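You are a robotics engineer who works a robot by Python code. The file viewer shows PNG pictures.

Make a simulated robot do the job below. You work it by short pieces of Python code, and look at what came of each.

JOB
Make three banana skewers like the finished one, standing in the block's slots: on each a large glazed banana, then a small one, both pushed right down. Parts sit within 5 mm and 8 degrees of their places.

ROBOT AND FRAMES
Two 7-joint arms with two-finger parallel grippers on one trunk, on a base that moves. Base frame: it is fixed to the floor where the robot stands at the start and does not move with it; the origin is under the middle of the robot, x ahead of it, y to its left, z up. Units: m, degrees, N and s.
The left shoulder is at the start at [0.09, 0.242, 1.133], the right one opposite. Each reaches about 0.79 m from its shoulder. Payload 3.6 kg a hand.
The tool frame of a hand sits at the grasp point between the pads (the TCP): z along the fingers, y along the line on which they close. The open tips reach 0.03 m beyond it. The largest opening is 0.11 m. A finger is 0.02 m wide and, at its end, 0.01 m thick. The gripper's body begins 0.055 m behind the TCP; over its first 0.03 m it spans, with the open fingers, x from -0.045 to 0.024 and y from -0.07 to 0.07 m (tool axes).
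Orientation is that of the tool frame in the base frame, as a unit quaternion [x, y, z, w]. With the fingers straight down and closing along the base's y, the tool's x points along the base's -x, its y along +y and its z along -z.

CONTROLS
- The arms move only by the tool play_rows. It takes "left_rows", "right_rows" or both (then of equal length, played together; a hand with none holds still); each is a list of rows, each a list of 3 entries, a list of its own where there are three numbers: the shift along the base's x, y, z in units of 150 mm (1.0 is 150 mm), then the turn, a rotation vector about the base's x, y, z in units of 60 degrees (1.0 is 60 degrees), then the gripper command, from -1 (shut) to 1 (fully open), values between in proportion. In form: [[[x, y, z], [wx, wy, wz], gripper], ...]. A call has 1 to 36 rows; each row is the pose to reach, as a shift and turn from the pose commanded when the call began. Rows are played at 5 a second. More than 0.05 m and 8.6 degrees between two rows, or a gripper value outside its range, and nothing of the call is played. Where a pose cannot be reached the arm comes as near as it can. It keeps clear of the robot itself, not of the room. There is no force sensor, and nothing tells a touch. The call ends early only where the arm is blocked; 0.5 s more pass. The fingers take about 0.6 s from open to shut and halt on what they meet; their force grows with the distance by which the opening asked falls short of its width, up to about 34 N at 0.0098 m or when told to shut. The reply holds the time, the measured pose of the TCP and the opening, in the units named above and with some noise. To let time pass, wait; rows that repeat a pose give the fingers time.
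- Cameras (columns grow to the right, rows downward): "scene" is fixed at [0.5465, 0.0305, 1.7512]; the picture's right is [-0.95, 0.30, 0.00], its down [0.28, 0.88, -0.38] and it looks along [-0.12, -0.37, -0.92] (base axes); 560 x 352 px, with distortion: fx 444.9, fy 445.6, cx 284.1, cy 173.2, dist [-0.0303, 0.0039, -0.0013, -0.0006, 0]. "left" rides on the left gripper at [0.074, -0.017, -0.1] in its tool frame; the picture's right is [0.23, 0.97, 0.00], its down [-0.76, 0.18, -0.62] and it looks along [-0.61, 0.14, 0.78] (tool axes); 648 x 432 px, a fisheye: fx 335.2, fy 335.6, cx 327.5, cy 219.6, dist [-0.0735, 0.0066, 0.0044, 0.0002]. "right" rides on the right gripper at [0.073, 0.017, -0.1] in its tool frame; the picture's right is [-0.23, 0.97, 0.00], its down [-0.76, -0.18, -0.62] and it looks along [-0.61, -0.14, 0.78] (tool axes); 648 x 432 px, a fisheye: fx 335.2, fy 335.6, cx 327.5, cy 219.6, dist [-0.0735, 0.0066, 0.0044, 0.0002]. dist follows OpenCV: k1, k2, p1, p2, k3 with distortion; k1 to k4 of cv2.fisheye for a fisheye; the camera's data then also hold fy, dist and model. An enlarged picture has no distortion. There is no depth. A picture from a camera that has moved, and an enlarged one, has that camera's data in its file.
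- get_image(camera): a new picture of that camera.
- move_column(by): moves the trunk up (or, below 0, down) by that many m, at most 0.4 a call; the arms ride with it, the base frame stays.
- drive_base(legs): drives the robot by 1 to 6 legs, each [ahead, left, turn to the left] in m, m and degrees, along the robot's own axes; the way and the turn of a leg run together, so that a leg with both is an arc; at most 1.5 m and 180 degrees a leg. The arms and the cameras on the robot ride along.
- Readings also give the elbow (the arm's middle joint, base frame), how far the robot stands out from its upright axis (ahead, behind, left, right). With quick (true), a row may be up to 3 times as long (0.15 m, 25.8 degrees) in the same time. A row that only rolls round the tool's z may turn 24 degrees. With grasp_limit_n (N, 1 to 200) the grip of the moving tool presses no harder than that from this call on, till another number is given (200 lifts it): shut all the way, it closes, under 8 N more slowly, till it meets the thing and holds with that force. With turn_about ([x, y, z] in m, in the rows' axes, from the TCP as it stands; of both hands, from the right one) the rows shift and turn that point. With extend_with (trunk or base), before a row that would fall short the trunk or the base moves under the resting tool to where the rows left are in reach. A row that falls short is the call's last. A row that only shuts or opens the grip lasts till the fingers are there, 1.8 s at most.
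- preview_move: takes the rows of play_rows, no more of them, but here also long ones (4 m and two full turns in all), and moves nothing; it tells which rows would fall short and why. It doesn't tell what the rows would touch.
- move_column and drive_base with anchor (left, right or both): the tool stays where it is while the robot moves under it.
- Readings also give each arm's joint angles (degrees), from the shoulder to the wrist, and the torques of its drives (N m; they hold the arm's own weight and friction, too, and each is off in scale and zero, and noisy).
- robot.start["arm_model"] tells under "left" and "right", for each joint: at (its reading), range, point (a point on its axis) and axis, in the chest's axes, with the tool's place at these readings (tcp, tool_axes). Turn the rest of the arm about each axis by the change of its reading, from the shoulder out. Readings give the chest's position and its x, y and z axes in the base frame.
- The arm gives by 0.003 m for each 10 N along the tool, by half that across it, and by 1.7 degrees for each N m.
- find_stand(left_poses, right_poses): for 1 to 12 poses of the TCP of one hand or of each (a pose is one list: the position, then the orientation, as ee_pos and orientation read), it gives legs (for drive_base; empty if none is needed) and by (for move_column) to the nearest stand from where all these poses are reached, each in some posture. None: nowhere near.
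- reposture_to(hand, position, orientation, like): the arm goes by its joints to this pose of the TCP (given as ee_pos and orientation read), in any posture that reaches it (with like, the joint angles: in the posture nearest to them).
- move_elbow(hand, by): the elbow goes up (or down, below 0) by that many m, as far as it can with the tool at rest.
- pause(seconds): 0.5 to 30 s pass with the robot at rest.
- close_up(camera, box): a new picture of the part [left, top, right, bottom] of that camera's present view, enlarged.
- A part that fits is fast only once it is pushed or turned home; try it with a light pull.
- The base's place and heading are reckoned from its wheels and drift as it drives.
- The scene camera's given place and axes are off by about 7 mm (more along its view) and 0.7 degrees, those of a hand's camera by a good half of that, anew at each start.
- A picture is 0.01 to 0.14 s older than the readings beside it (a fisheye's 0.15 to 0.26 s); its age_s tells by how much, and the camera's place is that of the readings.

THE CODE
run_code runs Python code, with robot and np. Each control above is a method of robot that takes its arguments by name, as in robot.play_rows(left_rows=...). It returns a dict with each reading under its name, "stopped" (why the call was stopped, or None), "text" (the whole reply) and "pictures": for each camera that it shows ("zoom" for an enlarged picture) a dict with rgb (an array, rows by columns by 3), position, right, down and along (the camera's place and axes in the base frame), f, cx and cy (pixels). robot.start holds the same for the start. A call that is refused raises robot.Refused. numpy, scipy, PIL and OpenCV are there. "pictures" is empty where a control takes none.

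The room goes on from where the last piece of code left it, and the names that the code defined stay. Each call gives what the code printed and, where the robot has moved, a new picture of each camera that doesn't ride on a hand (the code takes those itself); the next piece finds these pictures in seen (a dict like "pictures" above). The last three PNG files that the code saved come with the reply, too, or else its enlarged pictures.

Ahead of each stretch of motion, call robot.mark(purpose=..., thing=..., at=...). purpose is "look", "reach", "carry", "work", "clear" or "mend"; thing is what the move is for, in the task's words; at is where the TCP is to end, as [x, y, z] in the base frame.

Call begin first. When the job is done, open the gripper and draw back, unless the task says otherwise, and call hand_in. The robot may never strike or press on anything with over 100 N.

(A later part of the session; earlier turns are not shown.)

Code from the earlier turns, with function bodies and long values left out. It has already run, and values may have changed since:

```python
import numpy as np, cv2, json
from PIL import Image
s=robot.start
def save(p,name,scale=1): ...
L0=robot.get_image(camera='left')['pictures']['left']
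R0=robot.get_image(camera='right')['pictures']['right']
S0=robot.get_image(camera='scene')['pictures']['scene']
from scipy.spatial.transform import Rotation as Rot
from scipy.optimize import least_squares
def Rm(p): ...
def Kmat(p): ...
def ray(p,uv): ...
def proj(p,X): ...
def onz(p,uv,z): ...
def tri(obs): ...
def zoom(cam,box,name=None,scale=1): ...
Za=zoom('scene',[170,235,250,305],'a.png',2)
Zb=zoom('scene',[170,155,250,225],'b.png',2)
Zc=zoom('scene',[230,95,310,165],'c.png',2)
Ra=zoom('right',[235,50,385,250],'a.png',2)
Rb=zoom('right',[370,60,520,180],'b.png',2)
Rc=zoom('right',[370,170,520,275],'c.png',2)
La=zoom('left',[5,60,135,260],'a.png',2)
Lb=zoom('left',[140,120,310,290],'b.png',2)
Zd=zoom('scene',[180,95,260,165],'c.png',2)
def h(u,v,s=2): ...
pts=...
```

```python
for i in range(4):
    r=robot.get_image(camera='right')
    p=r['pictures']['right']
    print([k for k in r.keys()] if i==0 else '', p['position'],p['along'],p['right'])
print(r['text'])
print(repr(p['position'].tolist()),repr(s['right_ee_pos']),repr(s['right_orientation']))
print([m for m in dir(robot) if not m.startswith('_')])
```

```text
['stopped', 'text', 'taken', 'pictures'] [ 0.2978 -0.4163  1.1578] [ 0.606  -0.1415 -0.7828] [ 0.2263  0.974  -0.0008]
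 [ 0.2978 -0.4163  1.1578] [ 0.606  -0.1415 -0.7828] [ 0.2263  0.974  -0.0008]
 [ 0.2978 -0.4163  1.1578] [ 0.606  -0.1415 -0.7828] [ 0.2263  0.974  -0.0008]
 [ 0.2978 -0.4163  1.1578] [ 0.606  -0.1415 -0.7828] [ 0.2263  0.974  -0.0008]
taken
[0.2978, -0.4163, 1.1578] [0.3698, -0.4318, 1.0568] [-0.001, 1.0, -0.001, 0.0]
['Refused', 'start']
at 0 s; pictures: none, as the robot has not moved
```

```python
def camname(p):
    return p['cam']
for p in (Za,Zb,Zc,Zd,S0): p['cam']='scene'
for p in (Ra,Rb,Rc,R0): p['cam']='right'
for p in (La,Lb,L0): p['cam']='left'
CAL={'scene':np.zeros(6),'right':np.zeros(6),'left':np.zeros(6)}
def cor(p,cal=None):
    c=(cal or CAL)[p['cam']]; q=dict(p); R=Rm(p)
    U,_,Vt=np.linalg.svd(R); R=U@Vt
    q['position']=p['position']+R@c[:3]
    R2=R@Rot.from_rotvec(c[3:]).as_matrix()
    q['right'],q['down'],q['along']=R2.T
    return q
def bundle(pts,extra=None,verbose=True,sig_px=0.7):
    names=list(pts); X0=np.array([tri([(cor(p),uv) for p,uv in pts[n]])[0] for n in names])
    cams=['scene','right','left']
    sg={'scene':np.r_[.005,.005,.008,[np.radians(.5)]*3],'right':np.r_[[.003]*3,[np.radians(.35)]*3],'left':np.r_[[.003]*3,[np.radians(.35)]*3]}
    def f(x):
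        cal={c:x[6*i:6*i+6] for i,c in enumerate(cams)}; X=x[18:].reshape(-1,3); r=[]
        cache={}
        for n,Xi in zip(names,X):
            for p,uv in pts[n]:
                if id(p) not in cache: cache[id(p)]=cor(p,cal)
                r+=list((proj(cache[id(p)],Xi)-uv)/sig_px)
        for c in cams: r+=list(cal[c]/sg[c])
        if extra: r+=list(extra(dict(zip(names,X)),cal))
        return np.array(r)
    sol=least_squares(f,np.r_[np.concatenate([CAL[c] for c in cams]),X0.ravel()],x_scale=1e-3,loss='soft_l1',f_scale=2)
    x=sol.x; cal={c:x[6*i:6*i+6] for i,c in enumerate(cams)}; X=dict(zip(names,x[18:].reshape(-1,3)))
    if verbose:
        for c in cams: print(c,cal[c][:3]*1000,np.degrees(cal[c][3:]))
        for n in names: print(n,X[n],[np.round(proj(cor(p,cal),X[n])-uv,1).tolist() for p,uv in pts[n]])
    return cal,X
def ex(X,cal):
    r=[]
    for grp in (['tipA','tipB','tipC'],['shA_r','shA_l','shB_r','shB_l','shC_r','shC_l'],['slot1','slot2','blk_near_r_top','blk_far_r_top','blk_near_l_top'],['blk_near_r_bot','blk_near_l_bot']):
        z=np.array([X[g][2] for g in grp]); r+=list((z-z.mean())/0.0004)
    for a,b in (('blk_near_r_top','blk_near_r_bot'),('blk_near_l_top','blk_near_l_bot')):
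        r+=list((X[a]-X[b])[:2]/0.0005)
    return r
cal,X=bundle(pts,ex); CAL.update(cal)

AM=s['arm_model']
def fk(q,hand='right',chest=None,full=False):
    m=AM[hand]; R=np.eye(3); t=np.zeros(3); P=[]
    for i in range(7):
        a=np.array(m['axis'][i]);a=a/np.linalg.norm(a); p=np.array(m['point'][i])
        P.append(R@p+t)
        Ri=Rot.from_rotvec(a*np.radians(q[i]-m['at'][i])).as_matrix()
        t=t+R@(p-Ri@p); R=R@Ri
    cp,ca=chest if chest is not None else (np.array(s['chest position']),np.array(s['chest axes']).T)
    pos=cp+ca@(R@np.array(m['tcp'])+t); Rt=ca@R@np.array(m['tool_axes']).T
    if full: return pos,Rt,np.array([cp+ca@p for p in P])
    return pos,Rt
print(fk(s['right_joint angles'],full=True))
```

```text
scene [2.4015 0.4794 3.1821] [0.2189 0.2398 0.2484]
right [-0.5527  1.9587  1.9176] [-0.0372 -0.1925 -0.2398]
left [ 1.2501 -0.5981 -1.465 ] [-0.1262  0.2545  0.4376]
tipA [ 0.5936 -0.5505  0.806 ] [[0.0, -0.0], [-0.1, -0.0], [0.1, 0.2]]
tipB [ 0.6023 -0.512   0.806 ] [[0.1, 0.1], [-0.1, -0.0], [0.1, 0.3]]
tipC [ 0.611  -0.4734  0.8059] [[-0.1, -0.0], [0.2, -0.1], [-0.3, -0.0]]
shA_r [ 0.4244 -0.5192  0.8076] [[-0.2, 0.4], [0.2, 0.3], [-0.5, -1.5]]
shA_l [ 0.4272 -0.5063  0.8078] [[0.4, -0.8], [-0.1, -0.0], [1.1, 0.7]]
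shB_r [ 0.4329 -0.4809  0.8077] [[-0.2, 0.0], [0.2, 0.1], [-0.1, -0.7]]
shB_l [ 0.4358 -0.4677  0.8078] [[0.4, -0.4], [-0.2, -0.0], [0.8, 0.7]]
shC_r [ 0.4417 -0.4423  0.8077] [[-0.1, 0.2], [0.1, 0.1], [-0.4, -0.4]]
shC_l [ 0.4445 -0.4291  0.8077] [[0.3, -0.3], [-0.1, 0.1], [0.4, 0.5]]
endA [ 0.3676 -0.4993  0.8078] [[0.0, 0.0], [-0.0, 0.0]]
endB [ 0.376  -0.4609  0.8083] [[-0.0, -0.0], [0.0, -0.0]]
endC [ 0.3847 -0.4226  0.8076] [[-0.2, -0.1], [0.1, -0.1]]
slot1 [ 0.5994 -0.3676  0.84  ] [[-0.1, 0.1], [-0.2, -0.1], [0.5, -0.2]]
slot2 [ 0.6151 -0.2982  0.8399] [[-0.0, 0.2], [-0.2, -0.1]]
blk_near_r_top [ 0.5415 -0.4018  0.8396] [[0.1, 0.2], [0.1, 0.1], [-1.5, -0.3]]
blk_far_r_top [ 0.6369 -0.4232  0.8397] [[0.1, -0.1], [0.0, 0.1]]
blk_near_r_bot [ 0.5413 -0.4018  0.7866] [[-0.5, -0.4], [0.4, -0.1], [0.2, -0.7]]
blk_near_l_top [ 0.6085 -0.1039  0.8396] [[0.2, -0.3], [0.1, 0.2]]
blk_near_l_bot [ 0.6084 -0.1041  0.7868] [[-0.1, 0.2], [0.0, -0.1]]
rack_base_nl [ 0.423  -0.4116  0.7884] [[-0.3, 0.7], [-0.1, -0.3], [-1.3, 0.6]]
rail_far_l [ 0.5712 -0.4447  0.8036] [[0.2, 0.2], [-0.2, 0.2]]
rail_near_r [ 0.4016 -0.5264  0.8046] [[0.0, 0.0], [-0.0, 0.0]]
(array([ 0.3705, -0.4322,  1.0568]), array([[-0.9999, -0.0009, -0.0011],
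       [-0.0008,  1.    , -0.0002],
       [ 0.0011, -0.0001, -0.9999]]), array([[ 0.0901, -0.1743,  1.1327],
       [ 0.0901, -0.2424,  1.1326],
       [ 0.0949, -0.3358,  1.1296],
       [ 0.1327, -0.5528,  1.1344],
       [ 0.2185, -0.5312,  1.1736],
       [ 0.3707, -0.4321,  1.2468],
       [ 0.3706, -0.4322,  1.1918]]))
at 0 s; pictures: none, as the robot has not moved
```

```python
zt=0.8397
e=X['blk_near_l_top']-X['blk_near_r_top']; th=np.arctan2(-e[0],e[1]); print('theta',np.degrees(th), np.linalg.norm(e))
U=np.array([np.cos(th),np.sin(th),0]);V=np.array([-np.sin(th),np.cos(th),0]);K=np.array([0,0,1.])
def uvz(P): P=np.array(P); return np.stack([P@U,P@V,P@K],-1)
def xyz(u,v,z): return u*U+v*V+z*K
def quad(p,c,z): return uvz(onz(cor(p),[h(*a) for a in c],z))
print('slot1 outer',quad(Zb,[(465,216),(530,211),(534,315),(468,320)],zt))
print('slot1 inner',quad(Zb,[(487,236),(509,235),(511,296),(489,297)],zt))
print('slot1 inner R',quad(Rc,[(316,736),(400,736),(396,755),(312,755)],zt))
print('slot2 outer',quad(Zb,[(471,522),(537,517),(540,625),(473,631)],zt))
print('slot3 outer',quad(Za,[(478,46),(548,41),(551,154),(481,160)],zt))
print('slot3 inner',quad(Za,[(502,67),(525,65),(526,134),(504,135)],zt))
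print('slot4 outer',quad(Za,[(558,501),(488,507)],zt))
for k in X: print(k,uvz(X[k]))
s1=X['slot1'];s2=X['slot2']
Ze=zoom('scene',[235,160,305,230],'a.png',2);Ze['cam']='scene'
Zf=zoom('scene',[240,225,310,315],'b.png',2);Zf['cam']='scene'
Rd=zoom('right',[500,90,610,180],'c.png',2);Rd['cam']='right'
```

```text
theta -12.688360754947471 0.3053418300929031
slot1 outer [[ 0.6728 -0.2396  0.8397]
 [ 0.6585 -0.2396  0.8397]
 [ 0.6581 -0.2148  0.8397]
 [ 0.6726 -0.2149  0.8397]]
slot1 inner [[ 0.668  -0.2344  0.8397]
 [ 0.6632 -0.2342  0.8397]
 [ 0.6631 -0.2197  0.8397]
 [ 0.6679 -0.2199  0.8397]]
slot1 inner R [[ 0.6635 -0.2345  0.8397]
 [ 0.6635 -0.2196  0.8397]
 [ 0.668  -0.2195  0.8397]
 [ 0.668  -0.2345  0.8397]]
slot2 outer [[ 0.6727 -0.1683  0.8397]
 [ 0.6586 -0.1681  0.8397]
 [ 0.6585 -0.1439  0.8397]
 [ 0.6727 -0.1438  0.8397]]
slot3 outer [[ 0.6729 -0.0972  0.8397]
 [ 0.6583 -0.0969  0.8397]
 [ 0.6582 -0.0728  0.8397]
 [ 0.6727 -0.0728  0.8397]]
slot3 inner [[ 0.668  -0.0922  0.8397]
 [ 0.6632 -0.0922  0.8397]
 [ 0.6633 -0.0775  0.8397]
 [ 0.6679 -0.0777  0.8397]]
slot4 outer [[ 0.6585 -0.0017  0.8397]
 [ 0.6726 -0.0018  0.8397]]
tipA [ 0.7    -0.4066  0.806 ]
tipB [ 0.7001 -0.3672  0.806 ]
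tipC [ 0.7    -0.3276  0.8059]
shA_r [ 0.5281 -0.4133  0.8076]
shA_l [ 0.528  -0.4001  0.8078]
shB_r [ 0.5279 -0.374   0.8077]
shB_l [ 0.5279 -0.3606  0.8078]
shC_r [ 0.5281 -0.3345  0.8077]
shC_l [ 0.5279 -0.321   0.8077]
endA [ 0.4683 -0.4064  0.8078]
endB [ 0.468  -0.367   0.8083]
endC [ 0.4681 -0.3278  0.8076]
slot1 [ 0.6655 -0.227   0.84  ]
slot2 [ 0.6656 -0.1558  0.8399]
blk_near_r_top [ 0.6165 -0.2731  0.8396]
blk_far_r_top [ 0.7143 -0.273   0.8397]
blk_near_r_bot [ 0.6163 -0.2731  0.7866]
blk_near_l_top [0.6165 0.0323 0.8396]
blk_near_l_bot [0.6164 0.0321 0.7868]
rack_base_nl [ 0.503  -0.3087  0.7884]
rail_far_l [ 0.6549 -0.3084  0.8036]
rail_near_r [ 0.5074 -0.4254  0.8046]
at 0 s; pictures: a.png, b.png, c.png
```

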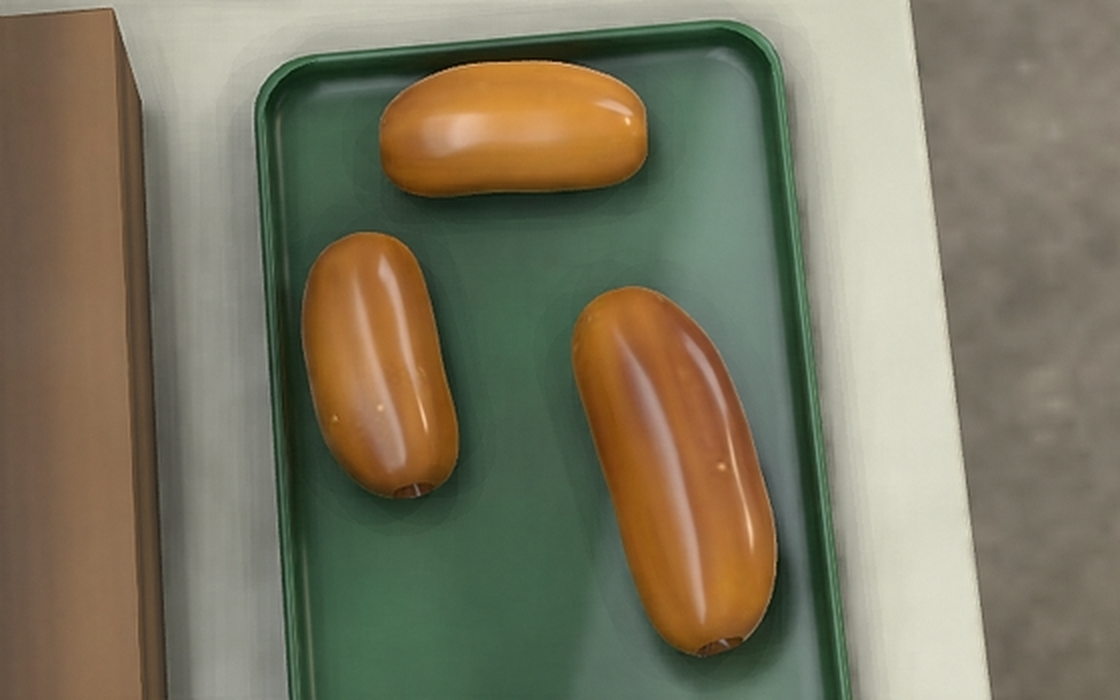

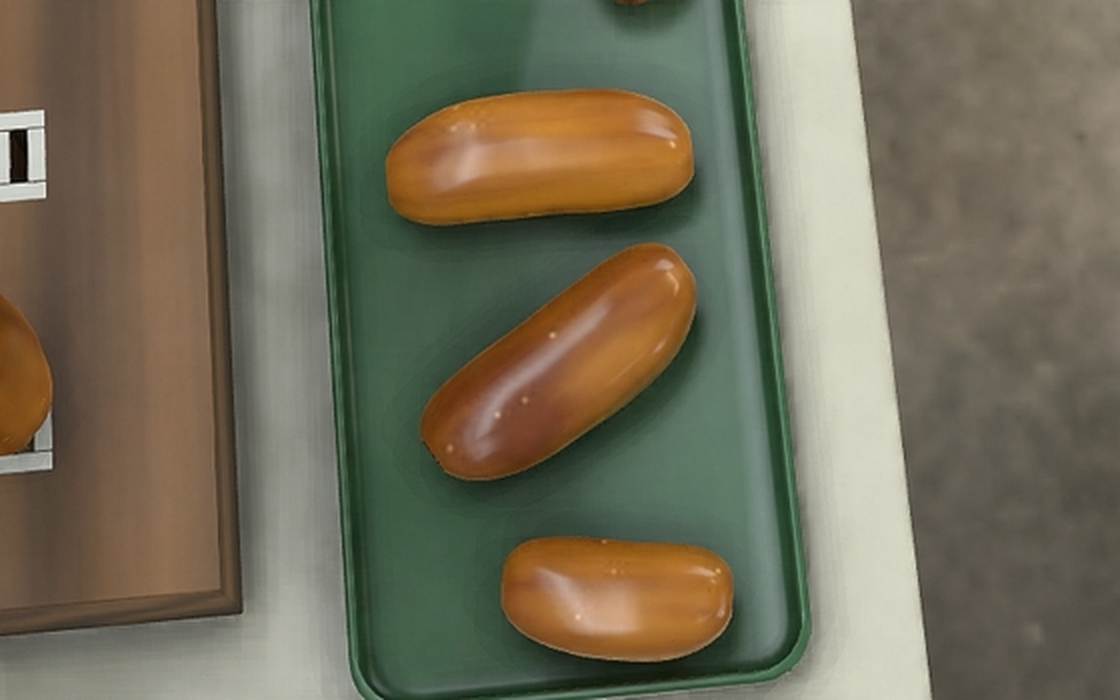

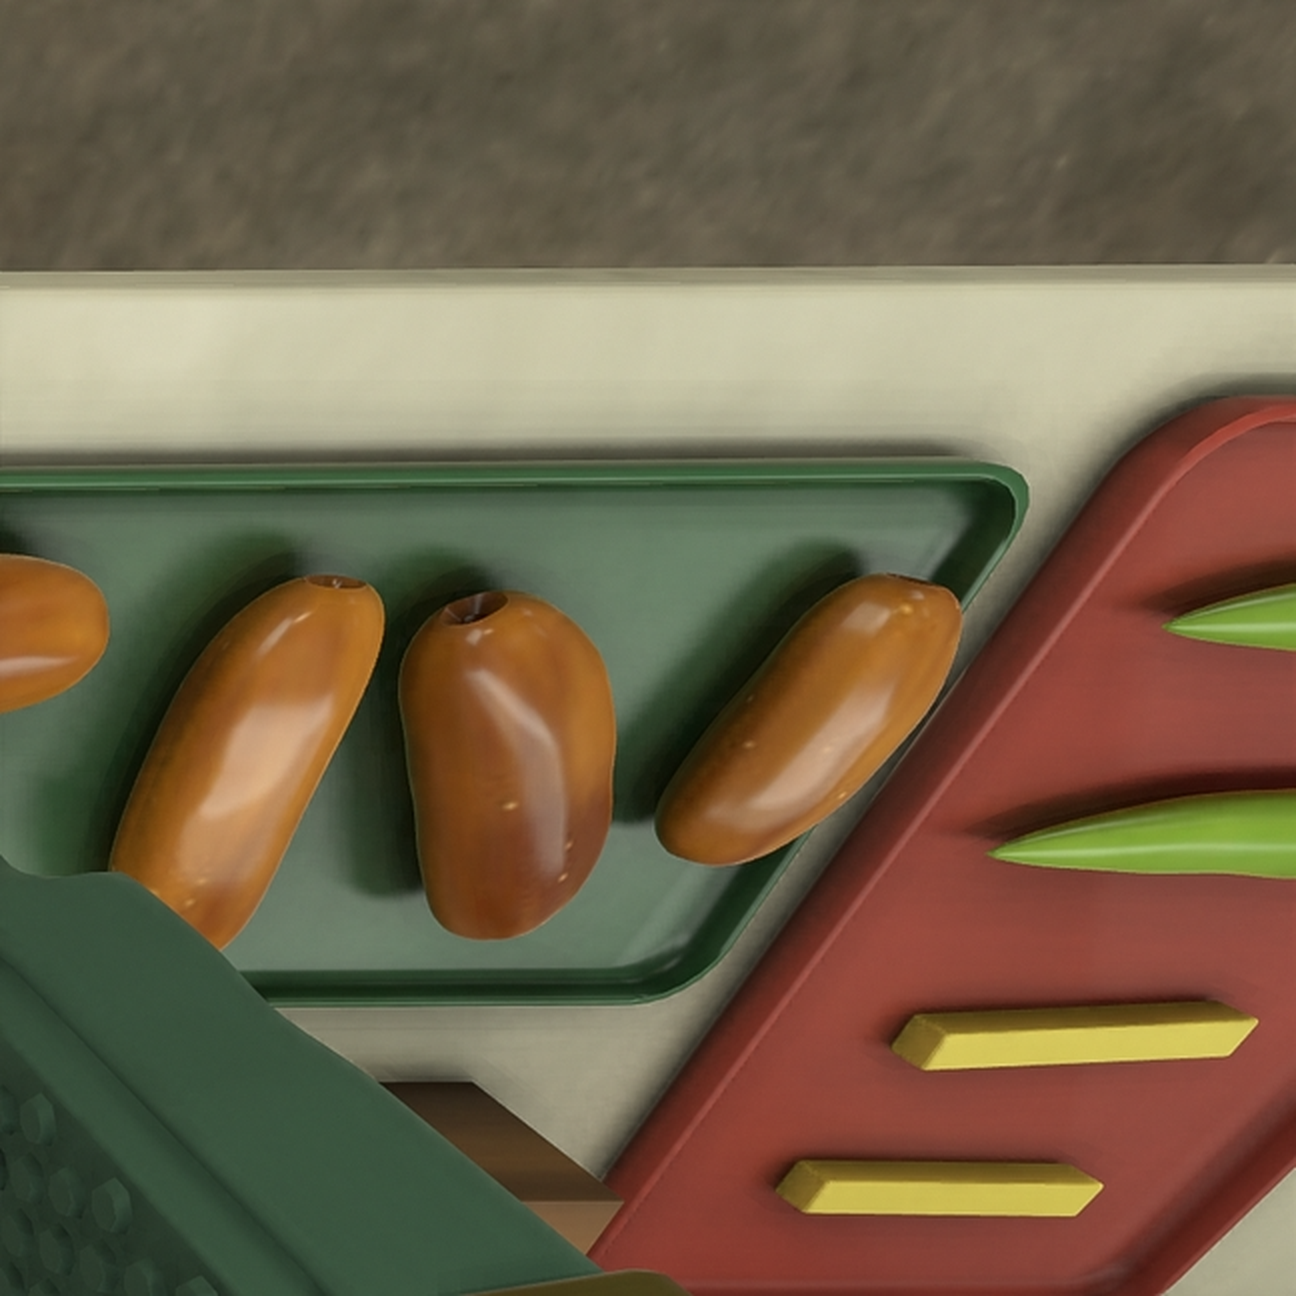

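```python
SL=[xyz(0.6656,-0.2270+0.0711*i,zt) for i in range(4)]
def on_line(p,uv,P0,d):
    p=cor(p); r=ray(p,uv); A=np.stack([d,-r],1); t=np.linalg.lstsq(A,p['position']-P0,rcond=None)[0]
    Q=P0+t[0]*d; return Q,(p['position']+t[1]*r-Q)
for n,uv in (('tip',(311,251)),('top hole',(343,280))):
    Q,e=on_line(Za,h(*uv),SL[3],K); print(n,uvz(Q),uvz(e)*1000)
def T(o):
    X_,r=tri([(cor(p),uv) for p,uv in o]); return uvz(X_),r
print('L1 +v hole',T([(Ze,h(720,647)),(Lb,h(123,148))]))
print('S2 +v hole',T([(Ze,h(413,491)),(La,h(768,1072))]))
print('L3 near hole',T([(Rd,h(475,607)),(Lb,h(593,308))]))
print('S3 near hole',T([(Rd,h(912,576)),(Lb,h(1075,467))]))
print('S1 near hole',T([(Rb,h(307,639)),(La,h(611,935))]))
print('L2 near hole',T([(Rd,h(335,582)),(Zf,h(693,157))]))
zb=0.804
for n,p,c in (('S1',Ze,[(380,143),(647,128)]),('S2',Ze,[(362,238),(413,491)]),('L1',Ze,[(622,292),(720,647)]),('L2',Zf,[(386,181),(693,157)]),('L3',Zf,[(432,456),(680,257)]),('S3',Zf,[(502,590),(733,598)])):
    q=quad(p,c,zb); print(n,q.ravel(),np.linalg.norm(q[0]-q[1]),np.degrees(np.arctan2(*(q[0]-q[1])[[1,0]])))
print('hole width',np.linalg.norm(np.diff(quad(Ze,[(696,653),(744,640)],zb),axis=0)))
print('widths', [np.linalg.norm(np.diff(quad(p,c,zb),axis=0)) for p,c in ((Ze,[(607,490),(757,450)]),(Ze,[(306,375),(441,357)]))])
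print('tray',quad(Ze,[(256,110),(292,690),(780,70),(848,690),(400,47),(650,25)],0.797))
print('tray end',quad(Zf,[(600,685),(810,630)],0.797))
print('table edge',quad(Zf,[(855,0),(930,690)],0.7866), quad(Zc,[(842,85),(0,147)],0.7866), quad(Zb,[(7,10),(2,200)],0.7866))
```

```text
tip [ 0.6656 -0.0137  1.0385] [2.1062 1.8796 0.    ]
top hole [ 0.6656 -0.0137  1.0139] [1.8127 1.6117 0.    ]
L1 +v hole (array([ 0.4934, -0.1237,  0.805 ]), array([0., 0.]))
S2 +v hole (array([ 0.5582, -0.1666,  0.8013]), array([0.1, 0.1]))
L3 near hole (array([ 0.4898, -0.047 ,  0.8037]), array([0.1, 0.1]))
S3 near hole (array([0.4846, 0.0412, 0.8019]), array([0.3, 0.3]))
S1 near hole (array([ 0.4988, -0.2478,  0.8034]), array([0.1, 0.1]))
L2 near hole (array([ 0.4845, -0.0776,  0.8027]), array([0.3, 0.3]))
S1 [ 0.5603 -0.2502  0.804   0.4989 -0.2485  0.804 ] 0.06142072020522235 -1.5773735521794952
S2 [ 0.5658 -0.2271  0.804   0.5581 -0.1658  0.804 ] 0.06183321801775027 -82.86442980446967
L1 [ 0.5079 -0.2088  0.804   0.4934 -0.124   0.804 ] 0.08605969895139813 -80.26422391008578
L2 [ 0.5698 -0.078   0.804   0.4842 -0.0772  0.804 ] 0.08555984220373412 -0.552534677630497
L3 [ 0.5621 -0.002   0.804   0.4905 -0.0496  0.804 ] 0.0859978622745396 33.63425200409029
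S3 [0.5459 0.0345 0.804  0.4851 0.042  0.804 ] 0.06129509615966119 -7.024326978311288
hole width 0.010937966677709786
widths [np.float64(0.03470472196571815), np.float64(0.030546073498941475)]
tray [[ 0.5887 -0.264   0.797 ]
 [ 0.5878 -0.1246  0.797 ]
 [ 0.4666 -0.2633  0.797 ]
 [ 0.466  -0.1138  0.797 ]
 [ 0.5544 -0.277   0.797 ]
 [ 0.4958 -0.2774  0.797 ]]
tray end [[0.5221 0.0602 0.797 ]
 [0.4652 0.0512 0.797 ]]
table edge [[ 0.4325 -0.123   0.7866]
 [ 0.4343  0.0684  0.7866]] [[ 0.4337 -0.4395  0.7866]
 [ 0.6444 -0.4401  0.7866]] [[ 0.7894 -0.3253  0.7866]
 [ 0.7894 -0.276   0.7866]]
at 0 s; pictures: none, as the robot has not moved
```

```python
Zg=zoom('scene',[255,0,375,115]);Zg['cam']='scene'
def tool(r,hand='right'): return np.array(r[hand+'_ee_pos']),Rot.from_quat(r[hand+'_orientation']).as_matrix()
def draw(p,P,name,scale=2,lines=(),r=2,c=True):
    im=np.array(Image.fromarray(p['rgb']).resize((p['rgb'].shape[1]*scale,p['rgb'].shape[0]*scale),Image.LANCZOS)).copy()
    q=cor(p) if c else p
    f=lambda X_:(proj(q,X_).reshape(-1,2)+.5)*scale-.5
    if len(P):
        for uv in f(P): cv2.circle(im,(int(uv[0]*16),int(uv[1]*16)),r*16,(255,0,0),-1,cv2.LINE_AA,4)
    for L in lines:
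        uv=f(L)
        cv2.polylines(im,[(uv*16).astype(np.int32)],False,(0,255,255),1,cv2.LINE_AA,4)
    Image.fromarray(im).save(name)
p0,R0t=tool(s)
def box(lo,hi):
    x0,y0,z0=lo;x1,y1,z1=hi
    return [np.array(a) for a in ([[x0,y0,z0],[x1,y0,z0],[x1,y1,z0],[x0,y1,z0],[x0,y0,z0],[x0,y0,z1],[x1,y0,z1],[x1,y1,z1],[x0,y1,z1],[x0,y0,z1]],[[x1,y0,z0],[x1,y0,z1]],[[x1,y1,z0],[x1,y1,z1]],[[x0,y1,z0],[x0,y1,z1]])]
W=lambda P:np.array(P)@R0t.T+p0
Ls=[W(b) for b in box([-.045,-.07,-.085],[.024,.07,-.055])]+[W(b) for b in box([-.01,.055,-.03],[.01,.065,.03])]
draw(Zg,W([[.073,.017,-.1],[0,0,0],[.1,.017,-.1],[.073,.017,-.13],[0,0,-.19],[0,0,-.135]]),'a.png',3,Ls)
```

```text
at 0 s; pictures: a.png
```

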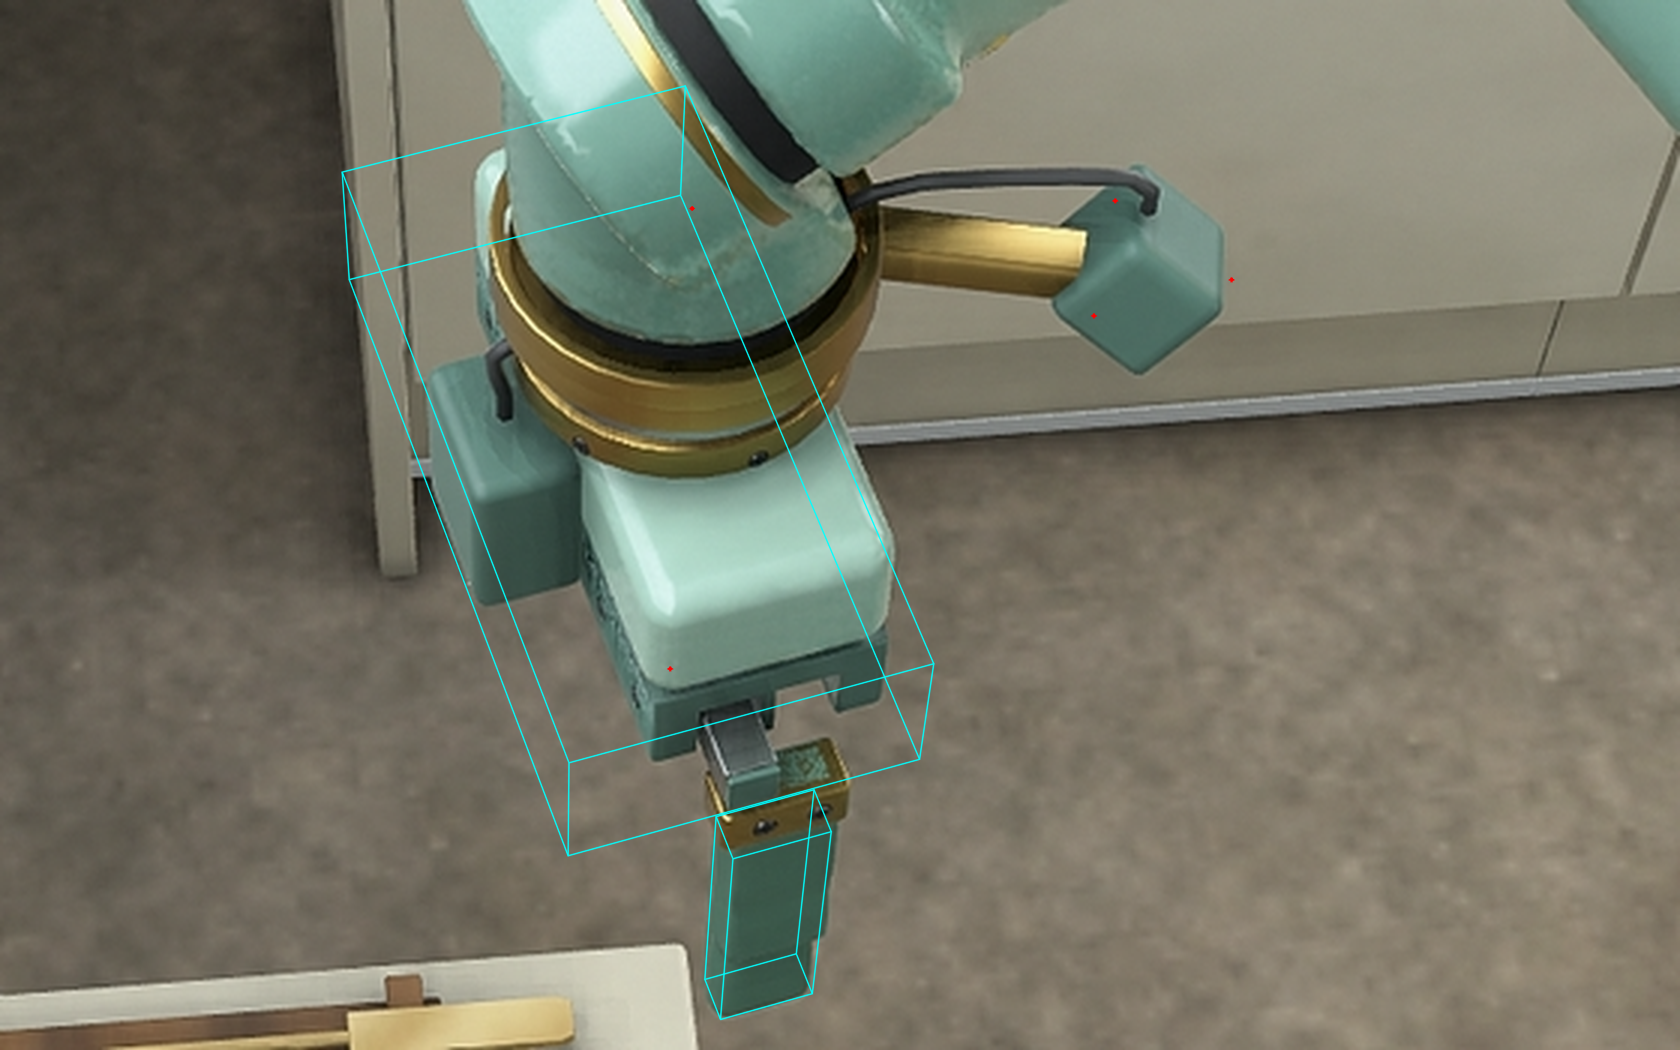

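```python
from scipy.spatial.transform import Slerp
from scipy.interpolate import CubicSpline, PchipInterpolator
def ori(yaw,p):
    y=np.radians(yaw);p=np.radians(p)
    d=np.cos(y)*U+np.sin(y)*V
    z=np.sin(p)*d-np.cos(p)*K; x=-np.cos(p)*d-np.sin(p)*K
    return np.stack([x,np.cross(z,x),z],1)
def gcmd(w): return float(np.clip(w/0.055-1,-1,1))
CMD={'p':np.array(s['right_ee_pos']),'R':Rot.from_quat([0,1,0,0]).as_matrix(),'g':1.0}
def torows(P):
    return [[((p-CMD['p'])/.15).tolist(),(Rot.from_matrix(R@CMD['R'].T).as_rotvec()/np.radians(60)).tolist(),float(g)] for p,R,g in P]
def tcp_from_tip(T,R): return T-0.03*R[:,2]
A_ST=30
Rp=ori(0,-A_ST); Ri=ori(0,90-A_ST)
Tp=xyz(0.524,-0.3277,0.7995)
W1=[(tcp_from_tip(Tp,Rp)+0.06*K,Rp,0),(tcp_from_tip(Tp,Rp),Rp,0),(tcp_from_tip(Tp,Rp)+0.06*K,Rp,0),
    (xyz(0.58,-0.2,0.94),ori(0,15),0),
    (tcp_from_tip(xyz(0.6706,-0.085,0.91),Ri),Ri,0),(tcp_from_tip(xyz(0.6706,-0.085,0.86),Ri),Ri,0),(tcp_from_tip(xyz(0.6,-0.085,0.90),Ri),Ri,0),
    (xyz(0.55,-0.25,0.92),ori(0,15),0),(tcp_from_tip(xyz(0.524,-0.4066,0.86),Rp),Rp,0),(tcp_from_tip(xyz(0.524,-0.4066,0.7995),Rp),Rp,0)]
r=robot.preview_move(right_rows=torows(W1)); print(r['text'])
def ik(p,R,q0,wq=1e-3,hand='right',chest=None):
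    rg=np.array(AM[hand]['range'])
    def f(q):
        pp,RR=fk(q,hand,chest); return np.r_[(pp-p)*100,Rot.from_matrix(RR@R.T).as_rotvec()*20,(q-q0)*wq]
    so=least_squares(f,np.clip(q0,rg[:,0]+.1,rg[:,1]-.1),bounds=(rg[:,0],rg[:,1])); return so.x,np.linalg.norm(so.fun[:6])
q=np.array(s['right_joint angles']); pp,RR=CMD['p'],CMD['R']
for p_,R_,g in W1:
    for t in np.linspace(0,1,6)[1:]:
        q,e=ik(pp+(p_-pp)*t,Slerp([0,1],Rot.from_matrix([RR,R_]))(t).as_matrix(),q)
    pp,RR=p_,R_; print(np.round(q),round(e,3),fk(q,full=True)[2][3])
```

```text
every row is in reach
[  72.   58.  -59.   75.  161. -162.  101.] 0.0 [ 0.2592 -0.4942  1.0543]
[  59.   52.  -45.   70.  146. -160.   95.] 0.0 [ 0.258  -0.4749  1.0064]
[  72.   58.  -60.   75.  161. -162.  101.] 0.0 [ 0.2592 -0.4942  1.0544]
[  55.   46.  -28.  111.  111. -145.  105.] 0.0 [ 0.2648 -0.4573  0.9862]
[ 48.  33. -44. 113.  29. -99.  90.] 0.0 [ 0.2705 -0.3962  0.9279]
[ 45.  34. -48. 108.  22. -91.  91.] 0.0 [ 0.2572 -0.3983  0.9184]
[  39.   33.  -44.  126.   27. -110.   95.] 0.0 [ 0.2338 -0.3974  0.9014]
[  44.   58.  -24.  117.  106. -129.   94.] 0.0 [ 0.2068 -0.502   1.0017]
[  72.   63.  -59.   66.  157. -163.   88.] 0.0 [ 0.2414 -0.5082  1.0645]
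[  59.   56.  -43.   61.  140. -158.   78.] 0.0 [ 0.2448 -0.4897  1.0183]
at 0 s; pictures: scene
```

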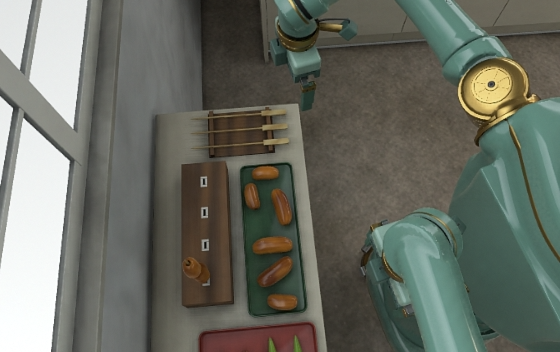

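```python
TF=np.stack([U,V,K],1)
LOG=[]
def plan(wps,vmax=0.036,wmax=7.0,nmin=3,ease=True):
    P=[CMD['p']]+[w[0] for w in wps]; Rs=[CMD['R']]+[w[1] for w in wps]; G=[CMD['g']]+[w[2] for w in wps]
    Y=np.array([np.r_[TF.T@p,TF.T@Rot.from_matrix(R@CMD['R'].T).as_rotvec(),g] for p,R,g in zip(P,Rs,G)])
    seg=[max(np.linalg.norm(P[i+1]-P[i])/(wps[i][3] if len(wps[i])>3 else vmax),np.degrees(Rot.from_matrix(Rs[i+1]@Rs[i].T).magnitude())/wmax,abs(G[i+1]-G[i])/0.5,0.3) for i in range(len(wps))]
    t=np.r_[0,np.cumsum(seg)]; f=PchipInterpolator(t,Y)
    n=max(nmin,int(np.ceil(t[-1]+(1.5 if ease else 0))))
    while True:
        tt=np.linspace(0,1,n*20+1); ramp=min(0.5,2.0/n)
        vel=np.minimum(1,np.minimum(tt,1-tt)/ramp+0.15) if ease else np.ones_like(tt)
        ss=np.r_[0,np.cumsum((vel[1:]+vel[:-1])/2)]; ss=ss/ss[-1]*t[-1]
        y=f(ss[::20])
        out=[(TF@a[:3],Rot.from_rotvec(TF@a[3:6]).as_matrix()@CMD['R'],float(np.clip(a[6],-1,1))) for a in y]
        ok=all(np.linalg.norm(b[0]-a[0])<0.047 and np.degrees(Rot.from_matrix(b[1]@a[1].T).magnitude())<8.3 for a,b in zip(out,out[1:]))
        if ok: return out[1:]
        n+=1
LAST={'r':s}
def play(P,quiet=False,**kw):
    assert len(P)<=36,len(P)
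    r=robot.play_rows(right_rows=torows(P),**kw)
    CMD['p'],CMD['R'],CMD['g']=P[-1][0].copy(),P[-1][1].copy(),P[-1][2]
    p,R=tool(r); LAST['r']=r
    LOG.append((CMD['p'].copy(),CMD['R'].copy(),r))
    print('rows',len(P),'stopped',r['stopped'],'t',r['time_s'],'uvz',uvz(p),'err mm',np.round(uvz(p-CMD['p'])*1000,1),'rot err',np.round(np.degrees(TF.T@Rot.from_matrix(R@CMD['R'].T).as_rotvec()),2),'w',r['right_grip_width'])
    print('  q',r['right_joint angles'],'tau',r['right_joint torques'],'elbow',r['right_elbow'],'chest',r['chest position'])
    if r['stopped']: print(r['text'])
    return r
def preview(P):
    step=int(np.ceil(len(P)/35)); Q=P[::-1][::step][::-1]
    print('preview:',len(P),robot.preview_move(right_rows=torows(Q))['text'])
def Z(cam,box,name=None,scale=2):
    p=zoom(cam,box,name,scale); p['cam']=cam; return p
def img(cam,name=None,scale=2):
    p=robot.get_image(camera=cam)['pictures'][cam]; p['cam']=cam
    if name: save(p,name,scale)
    return p
def Zat(cam,full,P,half,name=None,scale=2):
    uv=proj(cor(full),P)
    hx,hy=(half,half) if cam!='scene' else (half*1.6,half)
    H,Wd=full['rgb'].shape[:2]
    return Z(cam,[max(0,round(uv[0]-hx)),max(0,round(uv[1]-hy)),min(Wd,round(uv[0]+hx)),min(H,round(uv[1]+hy))],name,scale)
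Tp=xyz(0.526,-0.3277,0.800)
pre=tcp_from_tip(Tp,Rp)-0.035*Rp[:,2]
P=plan([(pre,Rp,gcmd(0.032))]); preview(P)
robot.mark(purpose='reach',thing='skewer stick',at=tcp_from_tip(Tp,Rp).tolist())
r=play(P); print(r['pictures'].keys())
F1=img('right','a.png')
```

```text
preview: 8 every row is in reach
rows 8 stopped None t 2.1 uvz [ 0.5596 -0.3297  0.8548] err mm [ 1.1 -2.  -1.5] rot err [ 0.01 -0.02 -0.15] w 0.0322
  q [77.9, 54.5, -72.0, 64.6, 146.9, -144.3, 80.1] tau [18.37, 3.21, 4.95, 0.71, 0.25, -0.07, -0.1] elbow [0.2807, -0.4815, 1.0615] chest [0.0707, -0.0009, 1.1366]
dict_keys([])
at 2 s; pictures: scene, a.png
```

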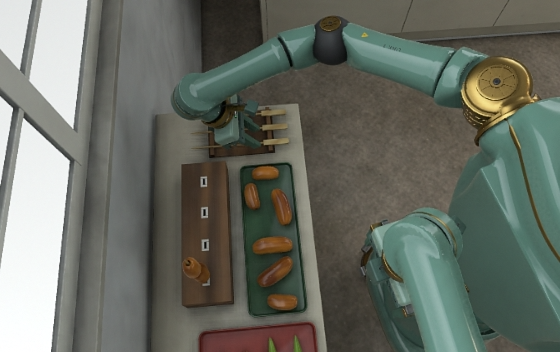

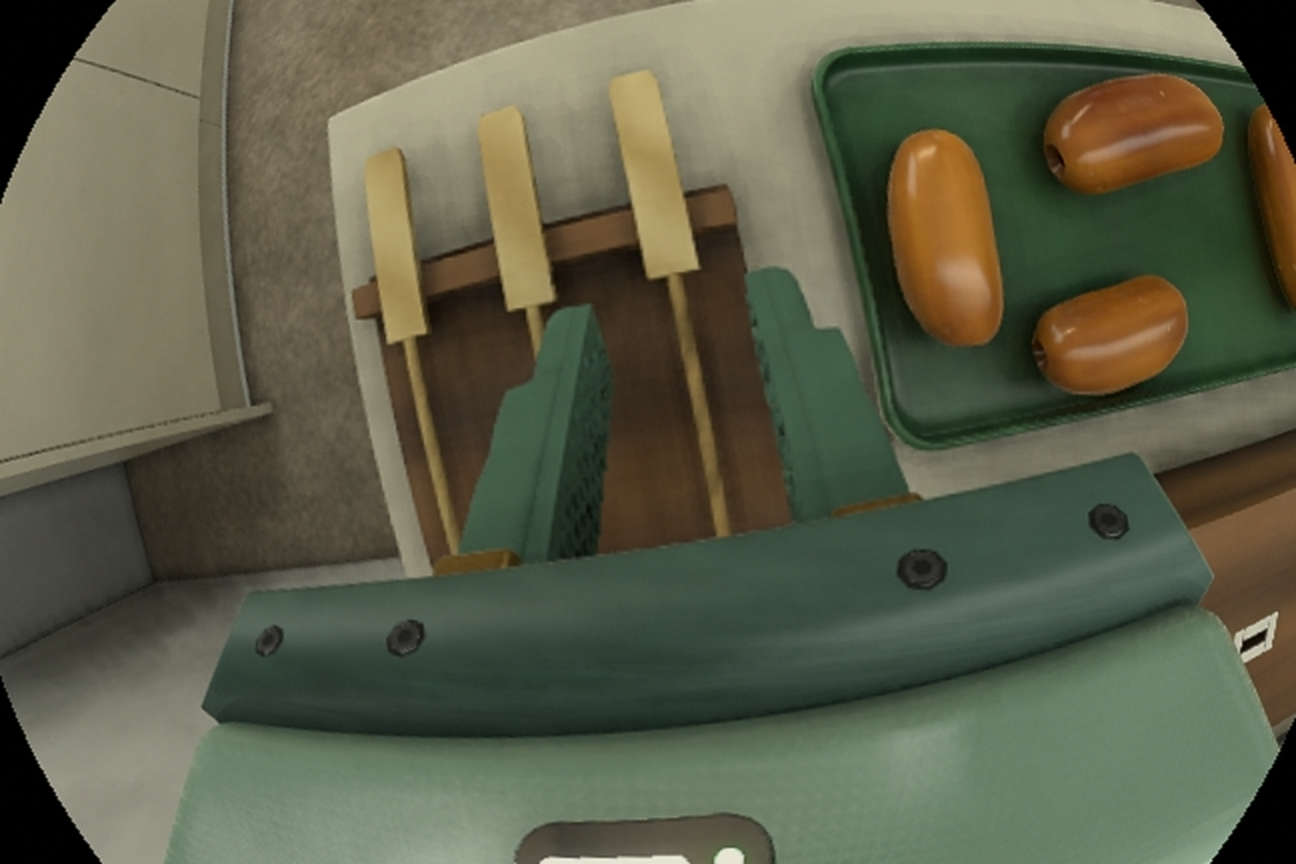

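```python
# nominal camera-in-tool transform from the start reading
Rc_t=R0t.T@Rm(R0); U_,_,Vt=np.linalg.svd(Rc_t); Rc_t=U_@Vt; pc_t=R0t.T@(R0['position']-p0)
print(pc_t,Rc_t)
def tool_of(p):
    R=Rm(p);U_,_,Vt=np.linalg.svd(R);R=U_@Vt
    Rt=R@Rc_t.T; return p['position']-Rt@pc_t,Rt
print(uvz(tool_of(F1)[0]))
F1=img('right'); print(uvz(tool_of(F1)[0]),F1['age_s'],uvz(CMD['p']))
print({k:v for k,v in seen['scene'].items() if k!='rgb'})
G1=Z('right',[170,20,400,250],'a.png')
G2=Z('right',[390,10,630,250],'b.png')
G3=Z('right',[570,270,648,350],'c.png')
print([(g['f'],g['cx'],g['cy']) for g in (G1,G2,G3)])
```

```text
[ 0.072   0.0154 -0.101 ] [[-0.2283 -0.7622 -0.6057]
 [ 0.9736 -0.1794 -0.1411]
 [-0.0011 -0.6219  0.7831]]
[ 0.5584 -0.3288  0.8558]
[ 0.5584 -0.3288  0.8558] 0.184 [ 0.5585 -0.3277  0.8563]
{'position': array([0.5465, 0.0305, 1.7512]), 'right': array([-0.9538,  0.3005,  0.    ]), 'down': array([ 0.2774,  0.8805, -0.3844]), 'along': array([-0.1155, -0.3667, -0.9232]), 'f': 444.9, 'cx': 284.1, 'cy': 173.2, 'fy': 445.6, 'dist': array([-0.0303,  0.0039, -0.0013, -0.0006,  0.    ]), 'model': 'radial', 'age_s': 0.103}
[(724.5, 456.5, 575.3), (283.2, 40.6, 607.1), (699.0, -663.5, -11.6)]
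at 2 s; pictures: a.png, b.png, c.png
```

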